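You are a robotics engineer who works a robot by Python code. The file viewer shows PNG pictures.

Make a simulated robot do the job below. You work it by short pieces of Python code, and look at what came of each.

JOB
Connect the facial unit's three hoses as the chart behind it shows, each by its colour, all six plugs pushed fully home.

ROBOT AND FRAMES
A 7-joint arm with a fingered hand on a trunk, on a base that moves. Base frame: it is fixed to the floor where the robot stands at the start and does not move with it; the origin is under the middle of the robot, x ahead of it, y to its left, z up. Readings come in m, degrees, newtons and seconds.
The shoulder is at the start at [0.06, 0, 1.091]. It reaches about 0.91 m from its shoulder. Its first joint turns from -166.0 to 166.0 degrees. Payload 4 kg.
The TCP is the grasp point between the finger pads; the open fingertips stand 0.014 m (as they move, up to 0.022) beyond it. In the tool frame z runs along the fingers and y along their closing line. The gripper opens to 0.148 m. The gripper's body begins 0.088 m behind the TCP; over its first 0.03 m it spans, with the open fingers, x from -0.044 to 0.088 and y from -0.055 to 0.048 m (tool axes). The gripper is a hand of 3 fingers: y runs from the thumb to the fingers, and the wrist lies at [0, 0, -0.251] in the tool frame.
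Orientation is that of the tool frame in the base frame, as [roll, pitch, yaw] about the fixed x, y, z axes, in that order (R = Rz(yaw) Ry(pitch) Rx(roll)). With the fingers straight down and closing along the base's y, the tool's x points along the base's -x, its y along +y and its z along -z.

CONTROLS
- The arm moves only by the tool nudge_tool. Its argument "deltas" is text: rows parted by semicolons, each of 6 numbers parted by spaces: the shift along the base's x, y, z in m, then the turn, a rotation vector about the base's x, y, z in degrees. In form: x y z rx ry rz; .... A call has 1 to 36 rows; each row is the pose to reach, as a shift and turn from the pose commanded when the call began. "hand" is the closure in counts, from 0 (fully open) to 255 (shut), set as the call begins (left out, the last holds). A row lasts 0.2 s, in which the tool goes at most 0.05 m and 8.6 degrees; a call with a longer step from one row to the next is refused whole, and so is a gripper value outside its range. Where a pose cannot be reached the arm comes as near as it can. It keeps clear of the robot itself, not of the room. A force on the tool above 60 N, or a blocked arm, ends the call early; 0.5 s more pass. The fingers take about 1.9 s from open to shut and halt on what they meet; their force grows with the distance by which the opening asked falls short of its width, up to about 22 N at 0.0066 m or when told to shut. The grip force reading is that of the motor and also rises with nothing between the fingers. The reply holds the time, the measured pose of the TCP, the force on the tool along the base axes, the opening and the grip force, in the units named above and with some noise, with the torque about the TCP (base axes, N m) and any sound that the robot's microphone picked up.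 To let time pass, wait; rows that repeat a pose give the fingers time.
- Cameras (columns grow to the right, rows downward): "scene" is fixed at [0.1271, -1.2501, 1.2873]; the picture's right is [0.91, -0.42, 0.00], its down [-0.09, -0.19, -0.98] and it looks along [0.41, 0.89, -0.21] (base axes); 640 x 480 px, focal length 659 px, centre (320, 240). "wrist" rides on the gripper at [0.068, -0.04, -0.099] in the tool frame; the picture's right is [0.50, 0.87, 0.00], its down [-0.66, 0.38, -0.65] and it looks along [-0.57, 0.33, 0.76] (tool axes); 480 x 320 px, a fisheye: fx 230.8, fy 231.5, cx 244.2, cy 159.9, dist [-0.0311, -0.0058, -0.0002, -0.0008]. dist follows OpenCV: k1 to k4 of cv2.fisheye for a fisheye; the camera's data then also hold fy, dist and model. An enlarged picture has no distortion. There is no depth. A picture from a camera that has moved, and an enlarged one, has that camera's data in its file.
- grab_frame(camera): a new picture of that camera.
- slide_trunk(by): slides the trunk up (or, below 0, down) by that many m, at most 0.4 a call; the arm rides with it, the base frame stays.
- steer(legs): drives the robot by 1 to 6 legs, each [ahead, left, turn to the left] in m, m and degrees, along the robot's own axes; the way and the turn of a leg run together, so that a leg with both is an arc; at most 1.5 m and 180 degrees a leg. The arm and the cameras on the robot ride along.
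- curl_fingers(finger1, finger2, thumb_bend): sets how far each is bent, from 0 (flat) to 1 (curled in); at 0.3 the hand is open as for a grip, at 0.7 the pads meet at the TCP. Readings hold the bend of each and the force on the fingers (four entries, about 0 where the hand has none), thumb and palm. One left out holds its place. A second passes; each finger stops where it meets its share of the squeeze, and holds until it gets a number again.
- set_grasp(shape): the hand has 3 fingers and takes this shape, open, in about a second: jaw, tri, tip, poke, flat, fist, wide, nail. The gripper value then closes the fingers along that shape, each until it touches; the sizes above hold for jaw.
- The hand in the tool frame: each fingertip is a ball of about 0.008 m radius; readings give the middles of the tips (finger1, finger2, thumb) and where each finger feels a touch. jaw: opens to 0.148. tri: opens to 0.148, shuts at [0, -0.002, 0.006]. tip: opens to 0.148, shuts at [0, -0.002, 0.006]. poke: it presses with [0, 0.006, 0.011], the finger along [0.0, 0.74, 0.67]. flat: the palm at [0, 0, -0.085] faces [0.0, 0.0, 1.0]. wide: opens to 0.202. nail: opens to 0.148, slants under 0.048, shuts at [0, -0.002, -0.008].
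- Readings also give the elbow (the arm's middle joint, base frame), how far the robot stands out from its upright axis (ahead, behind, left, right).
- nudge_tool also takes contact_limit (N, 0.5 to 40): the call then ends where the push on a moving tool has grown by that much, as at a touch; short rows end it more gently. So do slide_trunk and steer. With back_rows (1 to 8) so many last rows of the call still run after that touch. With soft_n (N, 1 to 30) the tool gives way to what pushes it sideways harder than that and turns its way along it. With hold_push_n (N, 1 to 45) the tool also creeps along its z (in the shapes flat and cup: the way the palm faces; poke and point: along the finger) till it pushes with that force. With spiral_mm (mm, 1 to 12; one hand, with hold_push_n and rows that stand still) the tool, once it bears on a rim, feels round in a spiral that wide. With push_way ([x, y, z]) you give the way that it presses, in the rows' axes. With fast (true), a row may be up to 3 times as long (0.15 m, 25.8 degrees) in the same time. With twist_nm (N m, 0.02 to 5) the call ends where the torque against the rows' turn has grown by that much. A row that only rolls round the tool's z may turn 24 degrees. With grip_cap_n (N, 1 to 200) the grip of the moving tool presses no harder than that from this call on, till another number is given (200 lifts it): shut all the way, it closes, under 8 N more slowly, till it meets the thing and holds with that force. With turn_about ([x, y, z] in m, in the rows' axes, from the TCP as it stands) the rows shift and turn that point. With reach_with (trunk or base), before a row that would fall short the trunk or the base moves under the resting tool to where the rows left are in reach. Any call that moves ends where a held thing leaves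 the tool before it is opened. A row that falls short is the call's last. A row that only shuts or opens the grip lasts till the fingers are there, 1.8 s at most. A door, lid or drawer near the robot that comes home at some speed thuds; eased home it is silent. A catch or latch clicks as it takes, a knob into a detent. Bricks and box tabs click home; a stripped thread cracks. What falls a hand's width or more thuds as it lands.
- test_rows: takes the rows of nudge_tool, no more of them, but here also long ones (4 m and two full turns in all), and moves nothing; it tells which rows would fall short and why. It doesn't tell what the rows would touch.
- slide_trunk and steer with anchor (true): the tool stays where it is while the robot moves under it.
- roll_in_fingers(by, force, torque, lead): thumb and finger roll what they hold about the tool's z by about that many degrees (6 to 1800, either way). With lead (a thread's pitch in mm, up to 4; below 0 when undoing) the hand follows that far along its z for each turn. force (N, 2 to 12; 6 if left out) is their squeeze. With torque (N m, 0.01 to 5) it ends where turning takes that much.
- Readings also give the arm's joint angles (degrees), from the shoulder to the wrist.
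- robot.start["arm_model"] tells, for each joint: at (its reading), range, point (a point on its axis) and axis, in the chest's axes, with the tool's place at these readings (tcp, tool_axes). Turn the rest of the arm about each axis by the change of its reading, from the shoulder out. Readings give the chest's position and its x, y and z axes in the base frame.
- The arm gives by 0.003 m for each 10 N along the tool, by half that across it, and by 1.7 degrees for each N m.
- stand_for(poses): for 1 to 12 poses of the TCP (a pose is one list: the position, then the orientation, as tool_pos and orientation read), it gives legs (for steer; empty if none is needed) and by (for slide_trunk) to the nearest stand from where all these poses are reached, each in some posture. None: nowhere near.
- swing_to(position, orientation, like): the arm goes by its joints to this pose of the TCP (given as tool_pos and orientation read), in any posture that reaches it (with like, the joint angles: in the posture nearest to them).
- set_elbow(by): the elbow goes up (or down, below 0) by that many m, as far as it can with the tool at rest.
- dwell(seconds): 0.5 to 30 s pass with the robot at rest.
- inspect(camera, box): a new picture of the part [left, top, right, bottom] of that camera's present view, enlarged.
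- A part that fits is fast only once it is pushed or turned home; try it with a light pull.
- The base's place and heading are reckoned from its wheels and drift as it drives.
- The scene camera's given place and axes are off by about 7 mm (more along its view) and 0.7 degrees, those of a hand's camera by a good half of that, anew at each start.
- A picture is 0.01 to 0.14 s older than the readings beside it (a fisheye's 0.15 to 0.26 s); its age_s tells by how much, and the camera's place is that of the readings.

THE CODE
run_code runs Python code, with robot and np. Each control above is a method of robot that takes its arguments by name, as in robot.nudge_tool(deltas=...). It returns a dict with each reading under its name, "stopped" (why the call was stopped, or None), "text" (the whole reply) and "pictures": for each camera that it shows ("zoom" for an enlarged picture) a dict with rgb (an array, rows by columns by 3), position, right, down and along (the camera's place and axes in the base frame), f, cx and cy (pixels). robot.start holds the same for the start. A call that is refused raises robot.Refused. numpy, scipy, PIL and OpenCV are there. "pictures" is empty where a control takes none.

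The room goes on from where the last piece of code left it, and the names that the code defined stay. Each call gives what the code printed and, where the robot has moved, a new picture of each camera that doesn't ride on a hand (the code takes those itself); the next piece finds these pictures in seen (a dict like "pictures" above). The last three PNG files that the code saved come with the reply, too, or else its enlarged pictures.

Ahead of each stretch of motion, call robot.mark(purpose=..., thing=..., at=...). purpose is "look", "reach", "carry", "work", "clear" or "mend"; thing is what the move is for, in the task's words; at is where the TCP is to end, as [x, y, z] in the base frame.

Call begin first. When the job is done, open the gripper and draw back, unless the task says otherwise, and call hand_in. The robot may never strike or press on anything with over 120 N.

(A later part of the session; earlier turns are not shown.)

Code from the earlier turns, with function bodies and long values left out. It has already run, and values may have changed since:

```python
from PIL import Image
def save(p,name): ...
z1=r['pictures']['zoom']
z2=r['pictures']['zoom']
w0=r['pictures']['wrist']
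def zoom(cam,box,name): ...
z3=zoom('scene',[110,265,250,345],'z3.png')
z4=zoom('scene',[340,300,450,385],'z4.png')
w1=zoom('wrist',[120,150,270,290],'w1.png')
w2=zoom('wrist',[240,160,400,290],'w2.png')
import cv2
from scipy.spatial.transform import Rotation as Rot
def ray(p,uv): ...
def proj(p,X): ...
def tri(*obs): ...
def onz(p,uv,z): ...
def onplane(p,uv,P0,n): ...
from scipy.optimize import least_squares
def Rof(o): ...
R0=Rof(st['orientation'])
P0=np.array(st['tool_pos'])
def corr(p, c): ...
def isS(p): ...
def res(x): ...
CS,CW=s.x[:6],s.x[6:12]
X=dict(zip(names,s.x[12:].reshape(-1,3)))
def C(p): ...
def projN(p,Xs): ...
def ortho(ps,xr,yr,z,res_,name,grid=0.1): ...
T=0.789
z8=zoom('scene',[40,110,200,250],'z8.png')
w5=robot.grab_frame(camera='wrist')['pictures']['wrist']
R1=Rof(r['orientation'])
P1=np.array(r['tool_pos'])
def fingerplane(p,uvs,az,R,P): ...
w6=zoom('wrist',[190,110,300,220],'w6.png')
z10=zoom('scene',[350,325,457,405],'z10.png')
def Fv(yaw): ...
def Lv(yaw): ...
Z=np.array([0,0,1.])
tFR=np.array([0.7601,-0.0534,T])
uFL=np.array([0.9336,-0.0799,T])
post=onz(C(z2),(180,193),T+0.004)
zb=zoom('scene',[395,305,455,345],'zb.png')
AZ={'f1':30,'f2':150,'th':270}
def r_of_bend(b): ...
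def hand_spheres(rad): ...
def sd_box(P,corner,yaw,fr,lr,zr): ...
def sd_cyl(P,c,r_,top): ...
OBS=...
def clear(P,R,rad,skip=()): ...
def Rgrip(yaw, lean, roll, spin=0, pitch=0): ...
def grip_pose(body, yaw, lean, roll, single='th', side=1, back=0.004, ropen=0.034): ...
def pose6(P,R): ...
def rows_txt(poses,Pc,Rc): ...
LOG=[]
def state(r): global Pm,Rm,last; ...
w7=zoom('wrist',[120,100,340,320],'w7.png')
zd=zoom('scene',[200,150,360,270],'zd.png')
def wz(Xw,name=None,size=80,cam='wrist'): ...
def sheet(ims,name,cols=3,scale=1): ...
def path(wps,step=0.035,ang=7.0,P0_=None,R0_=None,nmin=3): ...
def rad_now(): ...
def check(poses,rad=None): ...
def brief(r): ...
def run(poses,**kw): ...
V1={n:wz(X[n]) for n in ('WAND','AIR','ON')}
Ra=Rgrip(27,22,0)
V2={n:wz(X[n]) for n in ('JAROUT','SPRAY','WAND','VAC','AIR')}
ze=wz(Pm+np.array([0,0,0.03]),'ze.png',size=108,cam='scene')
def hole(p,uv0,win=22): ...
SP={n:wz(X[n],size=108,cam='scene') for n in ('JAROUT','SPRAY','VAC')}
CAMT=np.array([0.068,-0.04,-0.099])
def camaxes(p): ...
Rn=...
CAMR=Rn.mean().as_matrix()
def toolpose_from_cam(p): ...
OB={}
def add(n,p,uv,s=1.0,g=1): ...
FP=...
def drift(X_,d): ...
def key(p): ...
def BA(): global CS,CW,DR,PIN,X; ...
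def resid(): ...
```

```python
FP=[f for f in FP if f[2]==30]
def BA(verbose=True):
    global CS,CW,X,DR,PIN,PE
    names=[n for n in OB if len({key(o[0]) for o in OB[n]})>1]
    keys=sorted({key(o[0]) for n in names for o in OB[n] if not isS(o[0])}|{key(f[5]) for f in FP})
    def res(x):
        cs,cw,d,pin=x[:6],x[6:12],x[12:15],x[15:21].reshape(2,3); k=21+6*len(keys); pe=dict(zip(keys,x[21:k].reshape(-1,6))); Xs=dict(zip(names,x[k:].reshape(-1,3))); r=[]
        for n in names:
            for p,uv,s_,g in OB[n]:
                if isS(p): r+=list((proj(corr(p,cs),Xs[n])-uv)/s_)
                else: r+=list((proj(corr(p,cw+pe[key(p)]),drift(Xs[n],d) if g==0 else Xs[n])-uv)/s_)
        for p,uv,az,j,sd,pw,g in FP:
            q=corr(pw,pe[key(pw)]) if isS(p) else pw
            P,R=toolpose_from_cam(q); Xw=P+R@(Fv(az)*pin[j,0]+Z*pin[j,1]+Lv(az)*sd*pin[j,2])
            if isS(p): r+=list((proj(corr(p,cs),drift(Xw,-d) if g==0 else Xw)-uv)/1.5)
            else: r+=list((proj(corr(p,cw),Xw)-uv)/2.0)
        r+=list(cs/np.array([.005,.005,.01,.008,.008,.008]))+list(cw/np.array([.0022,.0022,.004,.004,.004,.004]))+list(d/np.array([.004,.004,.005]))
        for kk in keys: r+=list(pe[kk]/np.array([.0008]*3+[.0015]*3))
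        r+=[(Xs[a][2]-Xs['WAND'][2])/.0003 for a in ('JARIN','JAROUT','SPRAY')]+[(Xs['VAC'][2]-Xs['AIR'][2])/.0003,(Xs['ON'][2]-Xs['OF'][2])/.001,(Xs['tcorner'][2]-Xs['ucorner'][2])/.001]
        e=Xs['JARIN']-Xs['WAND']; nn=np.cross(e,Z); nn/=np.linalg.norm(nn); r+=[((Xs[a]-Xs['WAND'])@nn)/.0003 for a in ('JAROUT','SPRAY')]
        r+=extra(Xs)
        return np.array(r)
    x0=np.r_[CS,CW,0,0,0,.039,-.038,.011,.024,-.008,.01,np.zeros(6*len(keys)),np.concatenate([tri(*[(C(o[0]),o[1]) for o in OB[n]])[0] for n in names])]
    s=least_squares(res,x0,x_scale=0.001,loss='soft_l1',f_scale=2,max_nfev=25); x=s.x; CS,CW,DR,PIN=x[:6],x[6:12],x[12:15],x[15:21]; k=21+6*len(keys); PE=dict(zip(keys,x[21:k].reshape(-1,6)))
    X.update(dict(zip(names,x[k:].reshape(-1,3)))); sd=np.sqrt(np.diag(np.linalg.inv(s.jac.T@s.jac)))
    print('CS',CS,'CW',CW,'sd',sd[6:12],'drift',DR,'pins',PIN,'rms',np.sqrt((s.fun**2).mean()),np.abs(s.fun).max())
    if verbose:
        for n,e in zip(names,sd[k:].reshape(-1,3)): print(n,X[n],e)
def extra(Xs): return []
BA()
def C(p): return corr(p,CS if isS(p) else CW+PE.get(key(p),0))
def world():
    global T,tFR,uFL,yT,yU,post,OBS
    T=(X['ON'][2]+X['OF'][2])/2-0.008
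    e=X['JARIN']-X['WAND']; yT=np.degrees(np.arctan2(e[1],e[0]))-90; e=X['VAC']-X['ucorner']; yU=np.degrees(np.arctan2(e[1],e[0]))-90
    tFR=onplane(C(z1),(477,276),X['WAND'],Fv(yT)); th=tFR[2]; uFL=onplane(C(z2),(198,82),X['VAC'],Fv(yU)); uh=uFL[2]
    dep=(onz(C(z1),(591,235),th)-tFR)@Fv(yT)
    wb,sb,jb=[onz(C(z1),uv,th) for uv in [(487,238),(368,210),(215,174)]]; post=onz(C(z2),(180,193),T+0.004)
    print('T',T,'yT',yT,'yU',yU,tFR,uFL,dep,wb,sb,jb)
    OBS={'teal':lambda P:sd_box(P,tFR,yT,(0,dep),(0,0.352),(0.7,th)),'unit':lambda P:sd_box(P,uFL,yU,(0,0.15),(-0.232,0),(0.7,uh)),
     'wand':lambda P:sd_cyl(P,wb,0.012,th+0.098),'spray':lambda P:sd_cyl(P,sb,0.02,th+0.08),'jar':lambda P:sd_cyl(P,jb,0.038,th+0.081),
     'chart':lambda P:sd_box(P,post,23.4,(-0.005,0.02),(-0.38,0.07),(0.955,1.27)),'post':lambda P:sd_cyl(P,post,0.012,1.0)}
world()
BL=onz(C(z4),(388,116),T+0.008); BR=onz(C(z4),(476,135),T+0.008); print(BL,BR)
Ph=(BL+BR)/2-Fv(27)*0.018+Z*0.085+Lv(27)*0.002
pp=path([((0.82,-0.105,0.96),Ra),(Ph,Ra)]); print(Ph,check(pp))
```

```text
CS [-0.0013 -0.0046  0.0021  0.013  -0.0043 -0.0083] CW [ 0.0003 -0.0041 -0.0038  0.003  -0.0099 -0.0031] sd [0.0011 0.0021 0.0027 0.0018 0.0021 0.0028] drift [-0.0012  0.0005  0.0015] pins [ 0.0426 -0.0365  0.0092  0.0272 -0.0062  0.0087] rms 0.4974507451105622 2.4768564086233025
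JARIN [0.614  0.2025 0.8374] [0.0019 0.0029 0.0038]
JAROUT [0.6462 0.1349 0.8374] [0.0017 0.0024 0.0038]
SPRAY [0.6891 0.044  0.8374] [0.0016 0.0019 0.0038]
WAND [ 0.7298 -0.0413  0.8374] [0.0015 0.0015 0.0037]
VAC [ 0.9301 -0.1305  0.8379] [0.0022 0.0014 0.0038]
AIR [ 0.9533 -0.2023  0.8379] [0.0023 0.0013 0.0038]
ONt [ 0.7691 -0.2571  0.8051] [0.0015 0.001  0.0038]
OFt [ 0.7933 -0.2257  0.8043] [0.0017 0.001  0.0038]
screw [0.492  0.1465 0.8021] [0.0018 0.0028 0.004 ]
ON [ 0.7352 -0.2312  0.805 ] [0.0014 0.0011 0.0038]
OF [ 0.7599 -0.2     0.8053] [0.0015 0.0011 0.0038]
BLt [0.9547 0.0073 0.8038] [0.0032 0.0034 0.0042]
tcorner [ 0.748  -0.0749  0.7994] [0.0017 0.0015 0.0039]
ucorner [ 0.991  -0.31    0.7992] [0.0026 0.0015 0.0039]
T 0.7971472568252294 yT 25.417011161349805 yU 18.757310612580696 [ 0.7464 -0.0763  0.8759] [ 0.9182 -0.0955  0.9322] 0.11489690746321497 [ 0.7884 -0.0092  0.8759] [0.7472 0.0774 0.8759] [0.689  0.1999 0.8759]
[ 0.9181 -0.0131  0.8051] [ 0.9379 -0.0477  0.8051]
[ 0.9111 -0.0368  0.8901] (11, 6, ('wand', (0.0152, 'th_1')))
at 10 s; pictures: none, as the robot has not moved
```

```python
pp=path([((0.82,-0.118,0.972),Ra),(Ph,Ra)]); print(check(pp))
robot.mark(purpose='reach',thing='blue hose plug',at=list(Ph))
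r=run(pp)
f3=robot.grab_frame(camera='wrist')['pictures']['wrist']; save(f3,'f3.png')
V3={'BL':wz(BL),'BR':wz(BR),'all':wz((BL+BR)/2-Fv(27)*0.02,size=200)}
sheet(list(V3.values()),'v3.png',3)
```

```text
(11, 8, ('unit', (0.024, 'f1_1')))
{'t': 12.6, 'stopped': None, 'tool_pos': [0.9111, -0.0339, 0.8904], 'orientation': [179.9, -21.5, 27.1], 'contact_force': [0.0, -0.7, -1.6], 'torque': [-0.01, 0.0, 0.0], 'bend': [0.69, 0.69, 0.55], 'finger forces': [0.0, 0.1, 0.0, 0.0, 0.0, 0.0], 'fingertips': [[0.0087, 0.0053, 0.0058], [-0.0087, 0.0048, 0.0056], [-0.0003, -0.0358, 0.0068]], 'joint angles': [-10.9, 59.9, -6.9, 56.8, 18.4, 44.2, 60.1]}
["joints allow a turn about the tool's z of: [130.0, -260.0]"]
at 13 s; pictures: scene, f3.png, v3.png
```

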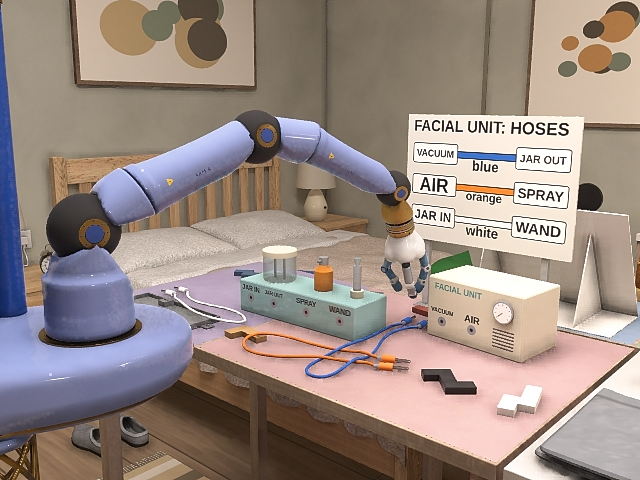

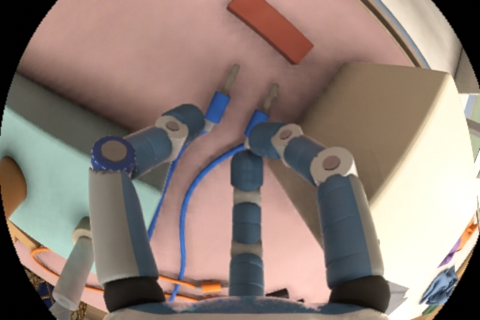

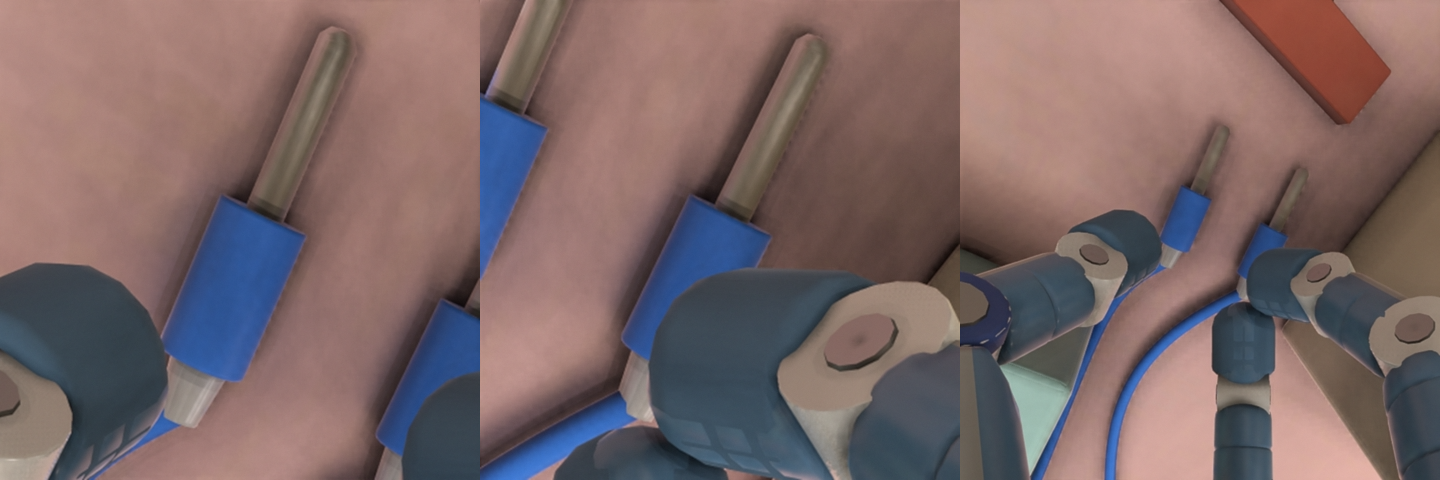

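```python
V3['teal']=wz(tFR+Fv(yT)*0.115,size=120); V3['unit']=wz(uFL+Fv(yU)*0.05-Z*0.1,size=160)
zf=wz(Pm-Z*0.03,'zf.png',size=108,cam='scene')
sheet([V3['teal'],V3['unit']],'v3b.png',2)
def plug_from(p,tip,fl,fr,rl=None,rr=None,z=None):
    z=T+0.008 if z is None else z; q=C(p); P=[onz(q,uv,z) if uv is not None else None for uv in (tip,fl,fr,rl,rr)]
    f=(P[1]+P[2])/2; d=P[0]-f; out=dict(front=f,tip=P[0],yaw=np.degrees(np.arctan2(d[1],d[0])),w=np.linalg.norm(P[1]-P[2]),pin=np.linalg.norm(d))
    if rl is not None and rr is not None:
        b=(P[3]+P[4])/2; d=P[0]-b; out.update(rear=b,yaw2=np.degrees(np.arctan2(d[1],d[0])),L=np.linalg.norm(f-b))
    return out
bl=plug_from(V3['BL'],(338,27),(220,196),(307,235),(163,347),(243,381)); br=plug_from(V3['BR'],(332,35),(210,195),(291,237)); print(bl,br,sep='\n')
```

```text
{'front': array([ 0.9237, -0.0088,  0.8051]), 'tip': array([0.9496, 0.007 , 0.8051]), 'yaw': np.float64(31.263370561370337), 'w': np.float64(0.015102098601018701), 'pin': np.float64(0.03037526229926057), 'rear': array([ 0.9013, -0.0219,  0.8051]), 'yaw2': np.float64(30.89619107923922), 'L': np.float64(0.02597954612603893)}
{'front': array([ 0.9434, -0.044 ,  0.8051]), 'tip': array([ 0.9692, -0.0282,  0.8051]), 'yaw': np.float64(31.58627115729156), 'w': np.float64(0.015528510313045439), 'pin': np.float64(0.03024560634142064)}
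at 13 s; pictures: zf.png, v3b.png
```

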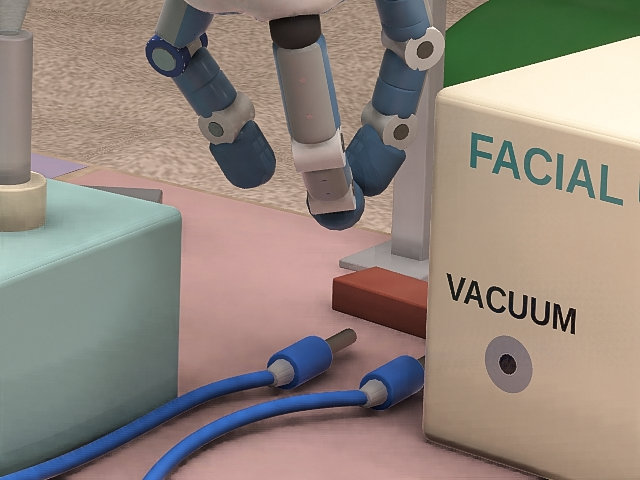

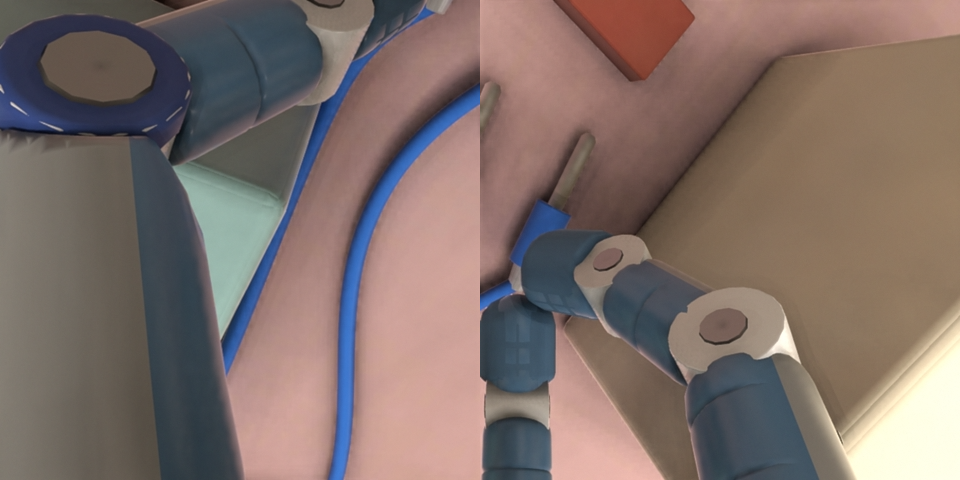

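```python
FP+=[(zf,(425,49),30,0,1,V3['BL'],1),(zf,(401,131),30,1,1,V3['BL'],1)]
add('BLt',V3['BL'],(337,31),3); OB['BLt'][0]=(zb,np.array([219,150.]),3,1)
add('BLc',V3['BL'],(234,290),3); add('BLc',zb,(126,198),3)
add('tBR',V3['teal'],(282,203),3); add('tBR',zf,(180,209),2)
add('uFLb',V3['unit'],(85,327),2); add('uFLb',zf,(424,436),2)
add('red',V3['unit'],(165,78),3); add('redL',V3['all'],(262,0),30); OB.pop('redL'); OB.pop('red')
BA(); world()
bl=plug_from(V3['BL'],(338,27),(220,196),(307,235),(163,347),(243,381)); br=plug_from(V3['BR'],(332,35),(210,195),(291,237)); print(bl,br,sep='\n')
print('unit side',onz(C(V3['unit']),(298,57),T),onz(C(V3['unit']),(160,228),T))
def gp(front,yaw,lean,roll,sB=0.021,ropen=0.034,gap=0.0015,hyaw=None):
    # thumb meets the body sB behind its front face; the two fingers stand gap off its right side
    R=Rgrip(yaw if hyaw is None else hyaw,lean,roll); rad={'f1':0.010,'f2':0.010,'th':ropen}
    c=np.array([0,0.005-0.016-gap,0.006]); P=np.array(front)-Fv(yaw)*sB-R@c
    hs=np.array([(P+R@(Fv(AZ[k])*rad[k]+Z*0.006))[2] for k in AZ]); P=P+Z*(T+0.0085-hs.min())
    return P,R,rad,np.round((hs-hs.min())*1000,1)
for nm,b in (('BL',bl),('BR',br)):
  for lean in (18,22,26,30):
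    for roll in ((-6,0) if nm=='BL' else (4,10,16)):
        P,R,rad,hs=gp(b['front'],31,lean,roll); print(nm,lean,roll,hs,clear(P,R,rad))
```

```text
CS [ 0.0005 -0.0038  0.0051  0.0139 -0.0064 -0.0092] CW [ 0.0006 -0.0034 -0.0038  0.0034 -0.0097 -0.0047] sd [0.001  0.0019 0.0025 0.0016 0.0019 0.0026] drift [-0.0011  0.001   0.0019] pins [ 0.0427 -0.036   0.0078  0.0272 -0.0059  0.0076] rms 0.5096689423134239 2.4204042019219973
JARIN [0.6126 0.2015 0.8384] [0.0015 0.0027 0.0033]
JAROUT [0.6448 0.1341 0.8385] [0.0014 0.0022 0.0033]
SPRAY [0.6877 0.0434 0.8385] [0.0012 0.0018 0.0033]
WAND [ 0.7286 -0.0417  0.8385] [0.0012 0.0013 0.0033]
VAC [ 0.9282 -0.1304  0.8392] [0.0018 0.0012 0.0032]
AIR [ 0.9515 -0.2019  0.8392] [0.0019 0.0011 0.0032]
ONt [ 0.7681 -0.2568  0.8063] [0.0013 0.0009 0.0033]
OFt [ 0.7922 -0.2255  0.8055] [0.0014 0.0009 0.0033]
screw [0.4909 0.1455 0.8033] [0.0016 0.0026 0.0036]
ON [ 0.7342 -0.2311  0.8062] [0.0012 0.001  0.0033]
OF [ 0.7588 -0.1999  0.8065] [0.0013 0.001  0.0034]
BLt [0.9499 0.0055 0.8062] [0.0016 0.0011 0.0032]
tcorner [ 0.7467 -0.0752  0.8006] [0.0014 0.0013 0.0034]
ucorner [ 0.9893 -0.3091  0.8005] [0.0023 0.0013 0.0034]
BLc [ 0.9133 -0.0162  0.8065] [0.0014 0.0011 0.0032]
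tBR [ 0.8524 -0.0256  0.8774] [0.0013 0.0011 0.0032]
uFLb [ 0.9195 -0.093   0.8008] [0.0015 0.0013 0.0032]
T 0.7983442935668025 yT 25.504229822709803 yU 18.872176039317424 [ 0.7451 -0.0764  0.8768] [ 0.9162 -0.0954  0.9331] 0.11485378256811445 [ 0.7869 -0.0093  0.8768] [0.7457 0.0771 0.8768] [0.6874 0.1992 0.8768]
{'front': array([ 0.9241, -0.0096,  0.8063]), 'tip': array([0.9499, 0.0061, 0.8063]), 'yaw': np.float64(31.336144114767553), 'w': np.float64(0.015042149576850397), 'pin': np.float64(0.03025476812242883), 'rear': array([ 0.9018, -0.0227,  0.8063]), 'yaw2': np.float64(30.96890374469286), 'L': np.float64(0.025874326300114266)}
{'front': array([ 0.9438, -0.0447,  0.8063]), 'tip': array([ 0.9694, -0.0289,  0.8063]), 'yaw': np.float64(31.655638058709904), 'w': np.float64(0.015468122347313883), 'pin': np.float64(0.030126810802271153)}
unit side [ 1.0502 -0.0514  0.7983] [ 0.9702 -0.0766  0.7983]
BL 18 -6 [5.3 0.  6.7] {'unit': (0.0134, 'wrist'), 'teal': (0.0201, 'th_0'), 'wand': (0.054, 'wrist')}
BL 18 0 [5.4 0.  2.7] {'teal': (0.0178, 'th_0'), 'unit': (0.0266, 'wrist'), 'wand': (0.0365, 'wrist')}
BL 22 -6 [6.5 0.  7.3] {'unit': (0.0132, 'palm'), 'teal': (0.015, 'th_0'), 'wand': (0.0493, 'wrist')}
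BL 22 0 [6.5 0.  3.2] {'teal': (0.0124, 'th_0'), 'unit': (0.0261, 'palm'), 'wand': (0.0314, 'wrist')}
BL 26 -6 [7.6 0.  7.9] {'teal': (0.0097, 'th_0'), 'unit': (0.0138, 'palm'), 'wand': (0.046, 'wrist')}
BL 26 0 [7.6 0.  3.8] {'teal': (0.007, 'th_0'), 'unit': (0.0247, 'palm'), 'wand': (0.028, 'wrist')}
BL 30 -6 [8.6 0.  8.4] {'teal': (0.0045, 'th_0'), 'unit': (0.0124, 'palm'), 'wand': (0.044, 'palm')}
BL 30 0 [8.7 0.  4.3] {'teal': (0.0017, 'th_0'), 'unit': (0.0233, 'palm'), 'wand': (0.0267, 'wrist')}
BR 18 4 [5.4 0.1 0. ] {'unit': (-0.0065, 'f2_1'), 'teal': (0.0275, 'th_0'), 'wand': (0.0609, 'wrist')}
BR 18 10 [9.4 4.1 0. ] {'unit': (-0.0049, 'f2_1'), 'teal': (0.0226, 'th_0'), 'wand': (0.0431, 'wrist')}
BR 18 16 [13.3  8.2  0. ] {'unit': (-0.0029, 'f2_1'), 'teal': (0.0186, 'palm'), 'wand': (0.0258, 'wrist')}
BR 22 4 [6.5 0.  0.5] {'unit': (-0.0064, 'f2_1'), 'teal': (0.0241, 'th_0'), 'wand': (0.0573, 'wrist')}
BR 22 10 [10.   3.6  0. ] {'unit': (-0.005, 'f2_1'), 'teal': (0.0186, 'th_0'), 'wand': (0.0392, 'wrist')}
BR 22 16 [13.9  7.6  0. ] {'unit': (-0.0033, 'f2_1'), 'teal': (0.0138, 'palm'), 'wand': (0.0211, 'wrist')}
BR 26 4 [7.6 0.  1.1] {'unit': (-0.0075, 'palm'), 'teal': (0.0211, 'th_0'), 'wand': (0.0553, 'wrist')}
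BR 26 10 [10.5  3.   0. ] {'unit': (-0.0051, 'f2_1'), 'teal': (0.0154, 'th_0'), 'wand': (0.0371, 'wrist')}
BR 26 16 [14.4  7.1  0. ] {'unit': (-0.0037, 'f2_1'), 'teal': (0.0097, 'th_0'), 'wand': (0.0183, 'wrist')}
BR 30 4 [8.6 0.  1.6] {'unit': (-0.0092, 'palm'), 'teal': (0.0186, 'th_0'), 'wand': (0.055, 'wrist')}
BR 30 10 [11.   2.5  0. ] {'unit': (-0.0052, 'f2_1'), 'teal': (0.0131, 'th_0'), 'wand': (0.037, 'wrist')}
BR 30 16 [14.9  6.6  0. ] {'unit': (-0.0041, 'f2_1'), 'teal': (0.007, 'th_0'), 'wand': (0.0184, 'wrist')}
at 13 s; pictures: none, as the robot has not moved
```

```python
Pc,Rc=toolpose_from_cam(corr(V3['BL'],PE[key(V3['BL'])])); Pc=(Pc+Pm)/2; print(Pc,Pm)
def blend(Ra_,Rb_,g): return (Rot.from_rotvec(g*Rot.from_matrix(Rb_@Ra_.T).as_rotvec())*Rot.from_matrix(Ra_)).as_matrix()
def go(wps,gain=0.3,dry=False,poses=None,step=0.035,ang=7.0,nmin=3,**kw):
    global Pc,Rc,FR
    pp=poses or path(wps,step=step,ang=ang,P0_=Pc,R0_=Rc,nmin=nmin)
    print('rows/clear',check(pp))
    if dry: return robot.test_rows(deltas=rows_txt(pp,Pc,Rc))['text']
    r=robot.nudge_tool(deltas=rows_txt(pp,Pc,Rc),**kw); state(r); brief(r); LOG.append(r)
    FR=robot.grab_frame(camera='wrist')['pictures']['wrist']; P2,R2=toolpose_from_cam(FR); Pa=(P2+Pm)/2; Ra_=blend(Rm,R2,0.5)
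    print('act-target',Pa-pp[-1][0],Rot.from_matrix(Ra_@pp[-1][1].T).as_rotvec(degrees=True))
    if r['stopped'] or np.linalg.norm(Pa-pp[-1][0])>0.006: Pc,Rc=Pa,Ra_
    else: Pc=pp[-1][0]+gain*(Pa-pp[-1][0]); Rc=blend(pp[-1][1],Ra_,gain)
    return r
T=0.7995
Pg,Rg,rad,hs=gp(bl['front'],31,28,-2,sB=0.022,ropen=0.0358); print(Pg,hs,clear(Pg,Rg,rad))
robot.mark(purpose='reach',thing='blue hose plug',at=list(Pg))
r=go([(Pg+Z*0.05+Fv(31)*0.003,Rg),(Pg+Z*0.022,Rg)],step=0.025)
def overlay(p,pts=(),name=None,tips=True):
    im=p['rgb'].copy(); q=corr(p,CS if isS(p) else CW)
    if tips:
        P,R=(Pc,Rc) if isS(p) else toolpose_from_cam(p)
        for t in last['fingertips']:
            Xw=P+R@np.array(t); uv=proj(q,Xw); rr=p['f']*0.008/((Xw-q['position'])@q['along']); cv2.circle(im,tuple(int(a) for a in uv),int(rr),(255,0,0),1)
    for Xw in pts: cv2.drawMarker(im,tuple(int(a) for a in proj(q,Xw)),(0,255,0),0,12,1)
    if name: Image.fromarray(im).save(name)
    return im
a=wz(bl['front'],size=130); overlay(a,[bl['front'],bl['tip'],bl['rear']],'a.png')
b=wz(Pm,size=108,cam='scene'); overlay(b,[bl['front'],bl['tip'],bl['rear']],'b.png')
```

```text
[ 0.9117 -0.0344  0.8908] [ 0.9111 -0.0339  0.8904]
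[ 0.9093 -0.0332  0.8175] [8.1 0.  5.5] {'teal': (0.0048, 'th_0'), 'unit': (0.02, 'palm'), 'wand': (0.0332, 'wrist')}
rows/clear (5, 4, ('teal', (0.0144, 'th_0')))
{'t': 14.1, 'stopped': None, 'tool_pos': [0.9082, -0.0363, 0.8408], 'orientation': [-177.6, -28.3, 29.8], 'contact_force': [-0.1, 0.2, -0.2], 'torque': [0.01, -0.02, -0.02], 'bend': [0.69, 0.69, 0.55], 'finger forces': [0.0, 0.1, 0.0, 0.1, 0.0, 0.0], 'fingertips': [[0.0087, 0.0053, 0.0058], [-0.0087, 0.0048, 0.0056], [-0.0003, -0.0358, 0.0068]], 'joint angles': [-3.7, 61.6, 3.0, 65.4, 23.2, 30.2, 46.0]}
["joints allow a turn about the tool's z of: [140.0, -270.0]"]
act-target [-0.0002 -0.0037  0.0014] [ 0.2747 -0.2076 -0.1056]
at 14 s; pictures: scene, a.png, b.png
```

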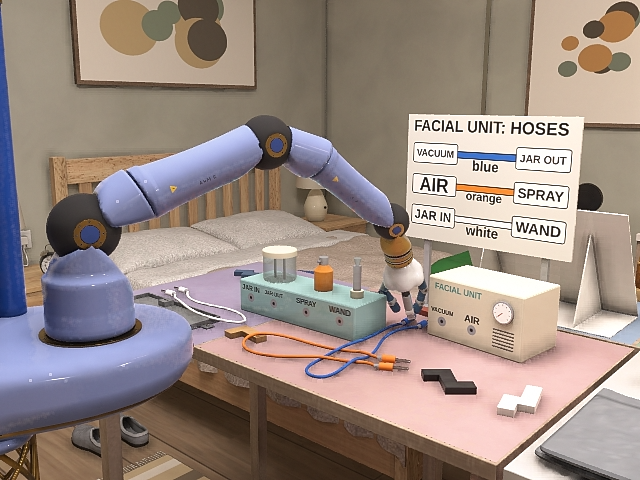

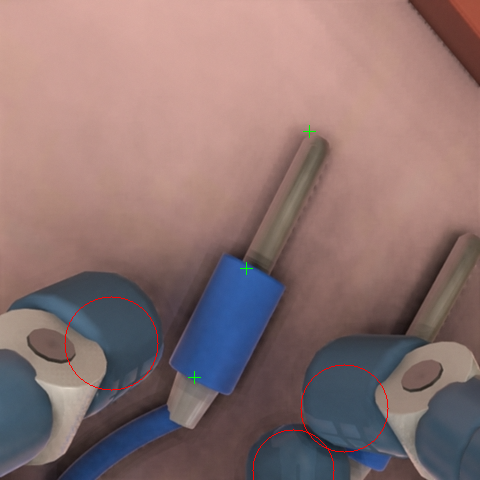

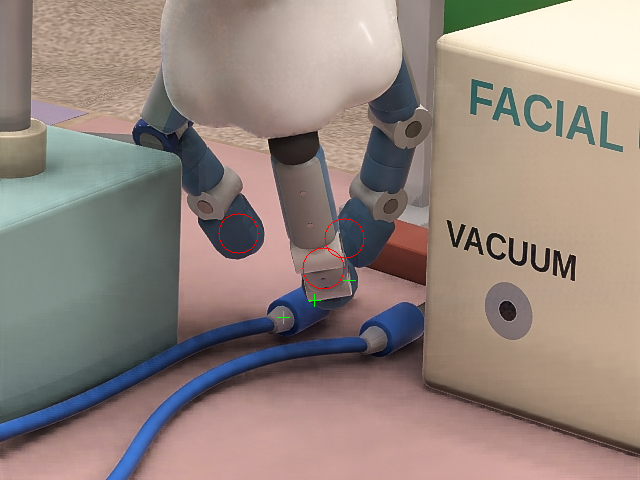

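```python
print(toolpose_from_cam(FR)[0],toolpose_from_cam(a)[0],toolpose_from_cam(robot.grab_frame(camera='wrist')['pictures']['wrist'])[0],FR['age_s'],a['age_s'])
bl2=plug_from(a,(317,136),(222,255),(285,283),(170,364),(230,395)); print(bl2)
for lean,roll in [(28,-2),(26,0),(25,2),(24,3)]:
    Pg,Rg,rad,hs=gp(bl2['front'],31,lean,roll,sB=0.021,ropen=0.0358); print(lean,roll,Pg,hs,clear(Pg,Rg,rad))
```

```text
[ 0.91   -0.0377  0.8411] [ 0.91   -0.0377  0.8411] [ 0.91   -0.0377  0.8411] 0.206 0.206
{'front': array([ 0.9251, -0.0105,  0.8075]), 'tip': array([0.9505, 0.0047, 0.8075]), 'yaw': np.float64(30.89224719631726), 'w': np.float64(0.014511902614757597), 'pin': np.float64(0.029612646157841253), 'rear': array([ 0.9027, -0.0236,  0.8075]), 'yaw2': np.float64(30.662721348873774), 'L': np.float64(0.025958992503956578)}
28 -2 [ 0.9112 -0.0336  0.8175] [8.1 0.  5.5] {'teal': (0.0061, 'th_0'), 'unit': (0.0191, 'palm'), 'wand': (0.0345, 'wrist')}
26 0 [ 0.9112 -0.0334  0.8172] [7.6 0.  3.8] {'teal': (0.0079, 'th_0'), 'unit': (0.0235, 'palm'), 'wand': (0.0295, 'wrist')}
25 2 [ 0.9112 -0.0332  0.8169] [7.3 0.  2.2] {'teal': (0.0084, 'th_0'), 'wand': (0.0242, 'wrist'), 'unit': (0.0276, 'palm')}
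24 3 [ 0.9112 -0.033   0.8167] [7.  0.  1.4] {'teal': (0.0093, 'th_0'), 'wand': (0.022, 'wrist'), 'unit': (0.0299, 'palm')}
at 14 s; pictures: none, as the robot has not moved
```

```python
Pc=np.array([0.9091,-0.0369,0.8409])
Pg,Rg,rad,hs=gp(bl2['front'],31,26,1,sB=0.021,ropen=0.0358,gap=0.002)
robot.mark(purpose='reach',thing='blue hose plug',at=list(Pg))
pp=[(Pg+Z*h,Rg) for h in (0.018,0.012,0.008,0.005,0.003,0.001,-0.001,-0.003)]
r=go(None,poses=pp,contact_limit=2.5)
print(r['text'])
a=wz(bl['front'],size=130); overlay(a,[bl2['front'],bl2['tip'],bl2['rear']],'a.png')
b=wz(Pm,size=108,cam='scene'); overlay(b,[bl2['front'],bl2['tip'],bl2['rear']],'b.png')
```

```text
rows/clear (8, 7, ('teal', (0.0067, 'th_0')))
{'t': 16.3, 'stopped': "stopped in row 8: the force on the tool changed by as much as was asked; the commanded pose now lies on the row's line, as far along as the tool got", 'tool_pos': [0.911, -0.0325, 0.8212], 'orientation': [179.0, -26.0, 31.4], 'contact_force': [0.1, -0.4, 0.6], 'torque': [-0.03, -0.02, 0.0], 'bend': [0.69, 0.68, 0.55], 'finger forces': [0.0, 0.1, 0.2, 0.0, 0.0, 0.0], 'fingertips': [[0.0087, 0.0053, 0.0058], [-0.0087, 0.0048, 0.0056], [-0.0003, -0.0358, 0.0068]], 'joint angles': [-7.6, 64.5, -1.3, 61.9, 21.1, 30.9, 49.9]}
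["joints allow a turn about the tool's z of: [140.0, -270.0]", "stopped in row 8: the force on the tool changed by as much as was asked; the commanded pose now lies on the row's line, as far along as the tool got"]
act-target [0.0002 0.001  0.0073] [ 0.0924  0.0554 -0.0625]
t: 16.3
tool_pos: [0.911, -0.0325, 0.8212]
orientation: [179.0, -26.0, 31.4]
contact_force: [0.1, -0.4, 0.6]
torque: [-0.03, -0.02, 0.0]
finger_gap: 0.0265
gripper_force: 0.1
shape: fingers
bend: [0.69, 0.68, 0.55]
finger forces: [0.0, 0.1, 0.2, 0.0, 0.0, 0.0]
fingertips: [[0.0087, 0.0053, 0.0058], [-0.0087, 0.0048, 0.0056], [-0.0003, -0.0358, 0.0068]]
joint angles: [-7.6, 64.5, -1.3, 61.9, 21.1, 30.9, 49.9]
elbow: [0.534, -0.1178, 1.203]
joints allow a turn about the tool's z of: [140.0, -270.0]
trunk travel left (down, up): [-0.526, 0.064]
robot x, y, heading: [0.158, -0.1548, -0.2]
stands out: [0.791, 0.332, 0.331, 0.309]
chest position: [0.1579, -0.1553, 1.0972]
chest axes: [[1.0, -0.0048, -0.0002], [0.0048, 1.0, -0.0001], [0.0002, 0.0001, 1.0]]
stopped in row 8: the force on the tool changed by as much as was asked; the commanded pose now lies on the row's line, as far along as the tool got
at 16 s; pictures: scene, a.png, b.png
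```

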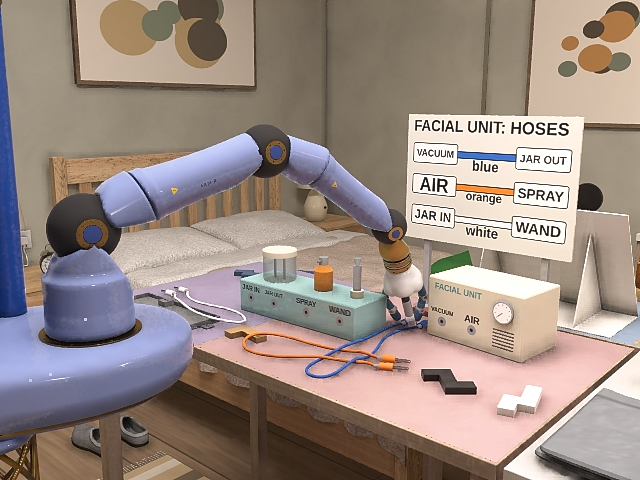

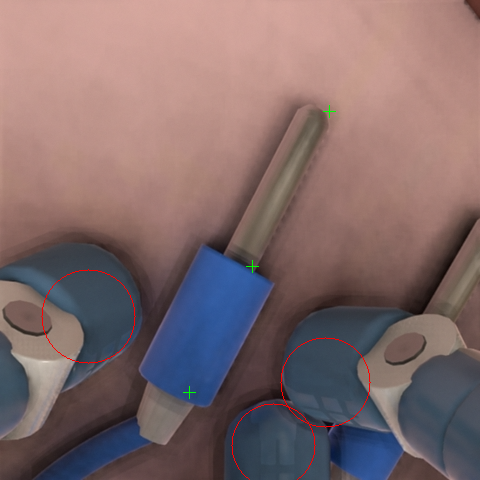

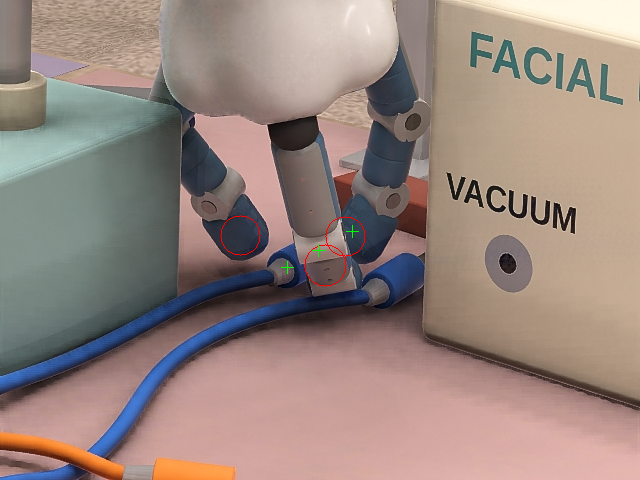

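```python
Pt=Pc+Lv(31)*0.0025
r=go(None,poses=[(Pt,Rc)]*4,hold_push_n=3,push_way=[0,0,-1])
print(r['text'])
```

```text
rows/clear (4, 0, ('teal', (0.0098, 'th_0')))
{'t': 17.6, 'stopped': None, 'tool_pos': [0.9117, -0.029, 0.8163], 'orientation': [178.8, -25.9, 31.4], 'contact_force': [-0.2, -0.9, 0.7], 'torque': [-0.04, 0.03, -0.01], 'bend': [0.69, 0.69, 0.55], 'finger forces': [0.1, 0.3, 0.1, 0.1, 0.0, 0.0], 'fingertips': [[0.0087, 0.0053, 0.0058], [-0.0087, 0.0048, 0.0056], [-0.0003, -0.0358, 0.0068]], 'joint angles': [-7.8, 64.7, -1.3, 62.1, 21.2, 30.4, 49.9]}
['mean force: [0.11, -0.17, 0.79]', "joints allow a turn about the tool's z of: [140.0, -270.0]"]
act-target [ 0.0021  0.0002 -0.0039] [-0.1057  0.0172 -0.0834]
t: 17.6
tool_pos: [0.9117, -0.029, 0.8163]
orientation: [178.8, -25.9, 31.4]
contact_force: [-0.2, -0.9, 0.7]
mean force: [0.11, -0.17, 0.79]
torque: [-0.04, 0.03, -0.01]
finger_gap: 0.0265
gripper_force: 0.2
shape: fingers
bend: [0.69, 0.69, 0.55]
finger forces: [0.1, 0.3, 0.1, 0.1, 0.0, 0.0]
fingertips: [[0.0087, 0.0053, 0.0058], [-0.0087, 0.0048, 0.0056], [-0.0003, -0.0358, 0.0068]]
joint angles: [-7.8, 64.7, -1.3, 62.1, 21.2, 30.4, 49.9]
elbow: [0.5354, -0.1147, 1.1985]
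joints allow a turn about the tool's z of: [140.0, -270.0]
trunk travel left (down, up): [-0.526, 0.064]
robot x, y, heading: [0.1579, -0.1548, -0.2]
stands out: [0.789, 0.332, 0.331, 0.309]
chest position: [0.1577, -0.1553, 1.0973]
chest axes: [[1.0, -0.0048, -0.0001], [0.0048, 1.0, -0.0001], [0.0001, 0.0001, 1.0]]
at 18 s; pictures: scene
```

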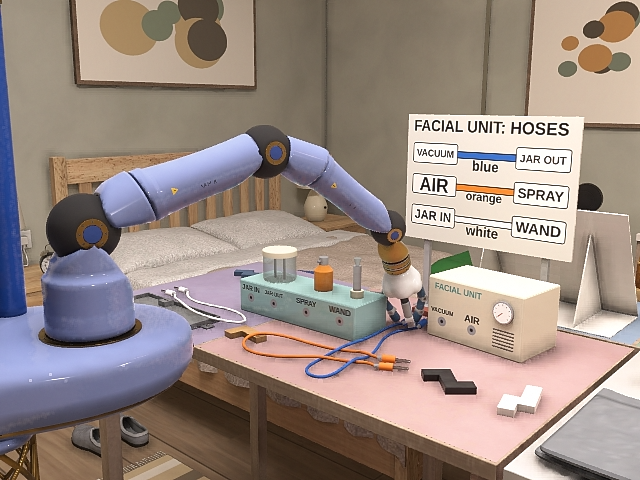

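```python
Pc=(Pm+toolpose_from_cam(FR)[0])/2; print(Pc)
a=wz(bl['front'],size=130); overlay(a,[bl2['front'],bl2['tip'],bl2['rear']],'a.png')
b=wz(Pm,size=108,cam='scene'); overlay(b,[bl2['front'],bl2['tip'],bl2['rear']],'b.png')
```

```text
[ 0.9125 -0.0303  0.8175]
at 18 s; pictures: a.png, b.png
```

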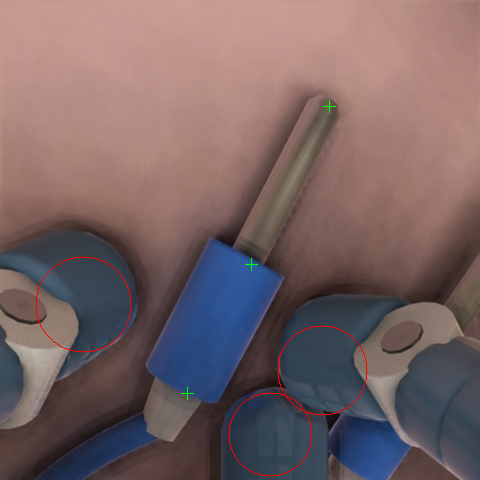

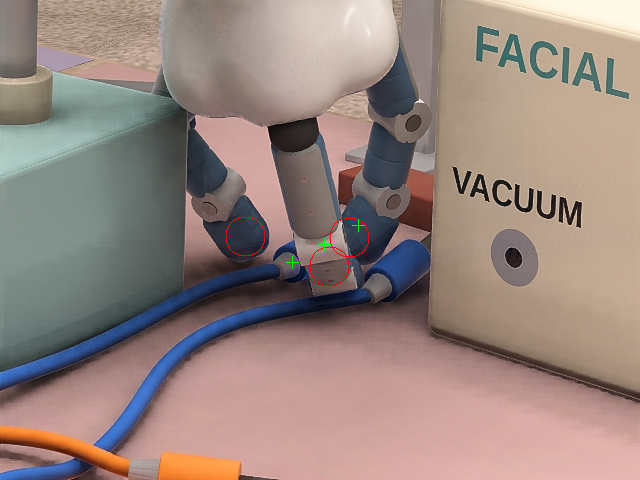

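```python
robot.mark(purpose='reach',thing='blue hose plug',at=list(Pc))
r=robot.curl_fingers(thumb_bend=0.68); state(r); print(r['text'])
a=wz(bl['front'],size=130); overlay(a,[],'a.png')
b=wz(Pm,size=108,cam='scene'); overlay(b,[],'b.png')
```

```text
t: 18.8
tool_pos: [0.9112, -0.0317, 0.8189]
orientation: [179.0, -26.1, 31.4]
contact_force: [-0.9, -0.1, 2.9]
mean force: [-0.52, 0.41, 2.28]
torque: [-0.03, 0.01, -0.02]
finger_gap: 0.0103
gripper_force: 16.0
shape: fingers
bend: [0.67, 0.67, 0.69]
finger forces: [5.1, 13.2, 0.0, 0.0, 14.1, 0.0]
fingertips: [[0.0089, 0.0093, 0.0074], [-0.0079, 0.01, 0.0074], [0.0001, -0.0136, 0.0082]]
touch: [[0.0101, 0.0048, 0.015], [-0.0095, 0.006, 0.0099], [-0.0011, -0.0092, 0.0089]]
joint angles: [-7.7, 64.6, -1.2, 62.2, 21.2, 30.5, 49.9]
elbow: [0.536, -0.1145, 1.201]
trunk travel left (down, up): [-0.526, 0.064]
robot x, y, heading: [0.1579, -0.1548, -0.2]
stands out: [0.79, 0.332, 0.331, 0.309]
chest position: [0.1573, -0.1553, 1.0973]
chest axes: [[1.0, -0.0047, 0.0003], [0.0047, 1.0, -0.0001], [-0.0003, 0.0001, 1.0]]
at 19 s; pictures: scene, a.png, b.png
```

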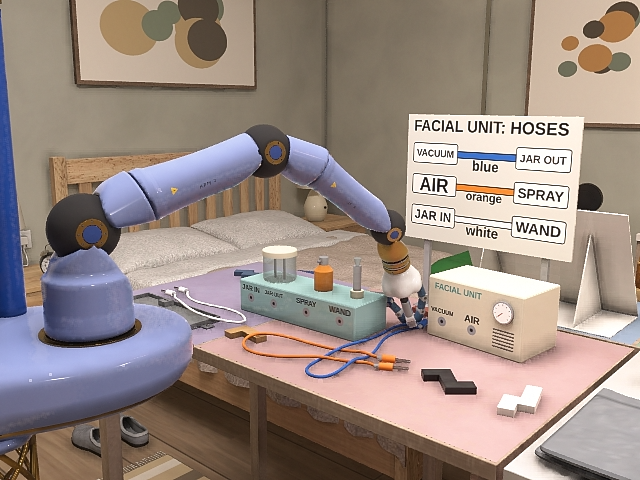

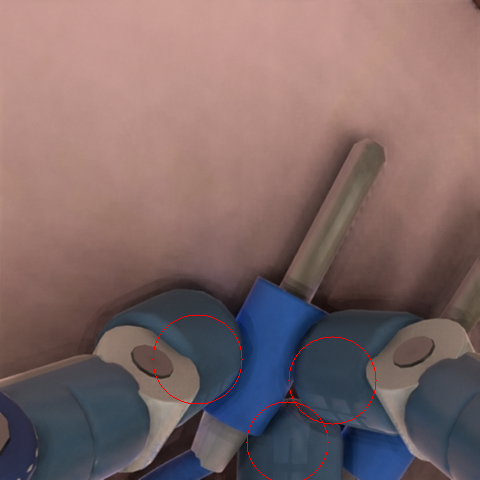

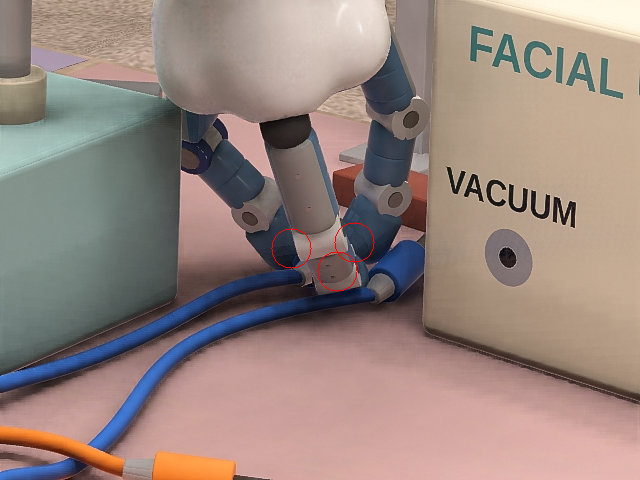

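```python
Pc=(Pc+Pm+toolpose_from_cam(a)[0])/3
robot.mark(purpose='carry',thing='blue hose plug',at=[0.575,0.10,0.86])
r=go([(Pc+Z*0.03,Rc),(Pc+Z*0.075-Fv(31)*0.04-Lv(31)*0.015,Rc)],step=0.02)
print(r.get('touch'))
a=wz(Pm+Fv(31)*0.02,size=130); overlay(a,[],'a.png')
b=wz(Pm,size=108,cam='scene'); overlay(b,[],'b.png')
```

```text
rows/clear (7, 0, ('teal', (0.0141, 'th_0')))
{'t': 21.0, 'stopped': None, 'tool_pos': [0.8844, -0.0639, 0.8918], 'orientation': [179.0, -26.1, 31.5], 'contact_force': [0.9, -0.2, 0.1], 'torque': [-0.01, 0.02, 0.02], 'bend': [0.67, 0.67, 0.68], 'finger forces': [8.6, 11.0, 0.0, 0.0, 18.9, 0.0], 'fingertips': [[0.009, 0.0088, 0.0065], [-0.0075, 0.0106, 0.0075], [0.0007, -0.012, 0.007]], 'joint angles': [-4.4, 51.8, -0.5, 74.0, 21.4, 32.1, 46.8]}
['touch: [[0.0102, 0.004, 0.0153], [-0.0081, 0.0064, 0.0079], [-0.0006, -0.01, 0.0076]]', "joints allow a turn about the tool's z of: [150.0, -270.0]"]
act-target [-0.0003 -0.     -0.0012] [ 0.074  -0.0967  0.071 ]
[[0.0102, 0.004, 0.0153], [-0.0081, 0.0064, 0.0079], [-0.0006, -0.01, 0.0076]]
at 21 s; pictures: scene, a.png, b.png
```

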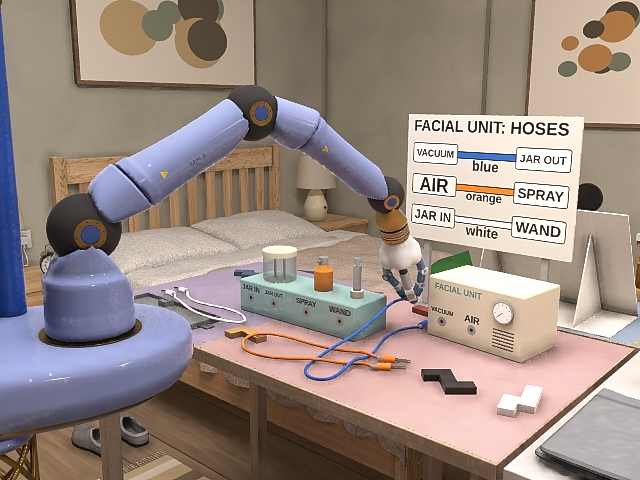

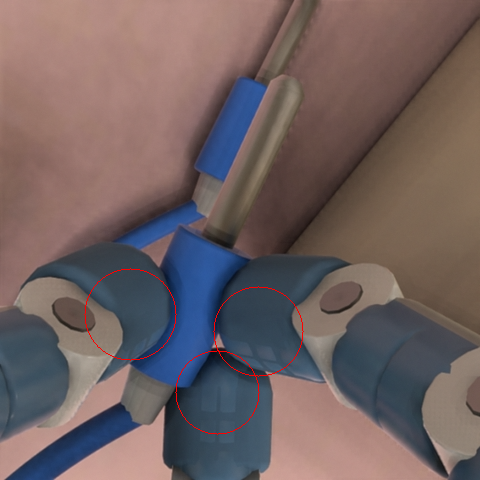

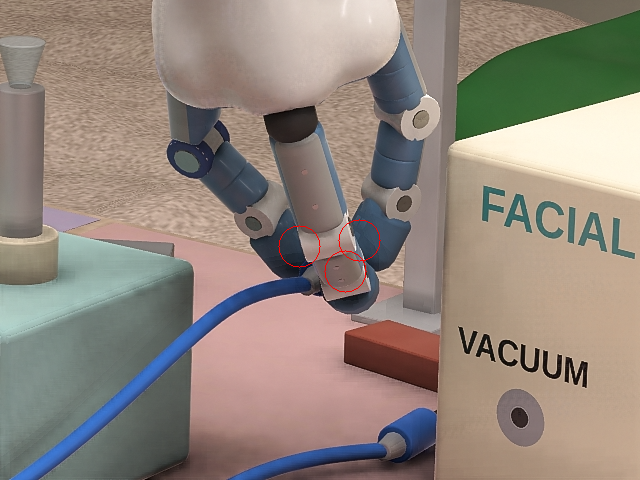

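```python
HELD=None
_hs=hand_spheres
def hand_spheres(rad):
    S,N=_hs(rad)
    if HELD is not None:
        tip,ax=HELD; S=np.r_[S,[[*(tip-ax*s),rr] for s,rr in [(0.003,0.0033),(0.015,0.0033),(0.037,0.008)]]]; N=N+['pin','pin','body']
    return S,N
def tool_ray(p,uv):
    P,R=toolpose_from_cam(p); o,d=ray(corr(p,CW),uv); return R.T@(o-P),R.T@d
def held_from(p,tip,rear,mid_z=0.0105,lean=26):
    # first guess: the axis lies in the plane leaning by 'lean' through the contacts
    n=np.array([-np.sin(np.radians(lean)),0,np.cos(np.radians(lean))]); out=[]
    for uv in (tip,rear):
        o,d=tool_ray(p,uv); out.append(o+d*((np.array([0,0,mid_z])-o)@n)/(d@n))
    ax=out[0]-out[1]; print('tip',out[0],'rear',out[1],'len',np.linalg.norm(ax)); return out[0],ax/np.linalg.norm(ax)
HELD=held_from(a,(287,77),(160,376)); print(HELD,Rc@HELD[1])
def align(R,ax,yaw,pitch=0):
    w=R@ax; t=Fv(yaw)*np.cos(np.radians(pitch))+Z*np.sin(np.radians(pitch))
    dy=yaw-np.degrees(np.arctan2(w[1],w[0])); R=Rot.from_euler('z',dy,degrees=True).as_matrix()@R; w=R@ax
    c=np.cross(w,t); return Rot.from_rotvec(c/max(np.linalg.norm(c),1e-9)*np.arcsin(np.linalg.norm(c))).as_matrix()@R
Ri=align(Rc,HELD[1],yT); Pi=X['JAROUT']-Fv(yT)*0.022-Ri@HELD[0]; print(Pi)
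wp=[((0.79,-0.135,0.925),Rc),((0.68,-0.125,0.925),Ri),((0.595,-0.01,0.905),Ri),(Pi+Z*0.008-Fv(yT)*0.008-Lv(yT)*0.015,Ri),(Pi,Ri)]
print(go(wp,dry=True,step=0.03))
```

```text
tip [ 0.0417 -0.0052  0.0308] rear [-0.0085 -0.0011  0.0064] len 0.055963256891784274
(array([ 0.0417, -0.0052,  0.0308]), array([ 0.8964, -0.0727,  0.4372])) [ 0.8181  0.5751 -0.0009]
[0.5793 0.1013 0.848 ]
rows/clear (19, 0, ('unit', (0.0116, 'f1_1')))
every row is in reach
fingertips at the last pose, as now bent (base frame): [[0.592, 0.098, 0.844], [0.579, 0.09, 0.836], [0.577, 0.115, 0.84]]
at 21 s; pictures: scene
```

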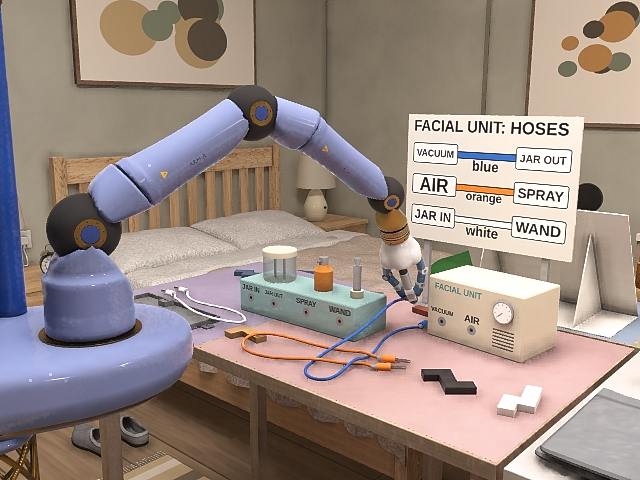

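```python
robot.mark(purpose='carry',thing='blue hose plug',at=list(Pi))
r=go(wp,step=0.03)
def look(port,name='ab.png',size=110):
    global a,b
    tipw=Pc+Rc@HELD[0]; mid=tipw-Rc@HELD[1]*0.012
    a=wz(mid,size=150); ia=overlay(a,[X[port],tipw],'a.png',tips=False)
    b=wz(mid,size=108,cam='scene'); ib=overlay(b,[X[port],tipw],'b.png',tips=False)
look('JAROUT')
```

```text
rows/clear (19, 0, ('unit', (0.0116, 'f1_1')))
{'t': 23.8, 'stopped': 'stopped in row 12: the held thing left the tool; the commanded pose is now the measured one', 'tool_pos': [0.6394, -0.0989, 0.9233], 'orientation': [178.8, -26.4, 22.0], 'contact_force': [0.6, -0.7, -0.7], 'torque': [-0.04, -0.01, 0.0], 'bend': [0.69, 0.69, 0.68], 'finger forces': [0.0, 0.0, 0.0, 0.0, 0.0, 0.1], 'fingertips': [[0.0078, 0.0047, 0.0054], [-0.0076, 0.0046, 0.0063], [-0.0004, -0.0115, 0.0056]], 'joint angles': [10.2, 16.1, 15.3, 135.0, 36.2, 4.9, 36.1]}
["joints allow a turn about the tool's z of: [170.0, -320.0]", 'stopped in row 12: the held thing left the tool; the commanded pose is now the measured one']
act-target [ 0.0608 -0.2011  0.0758] [ 0.0216 -0.3242  0.0903]
at 24 s; pictures: scene, a.png, b.png
```

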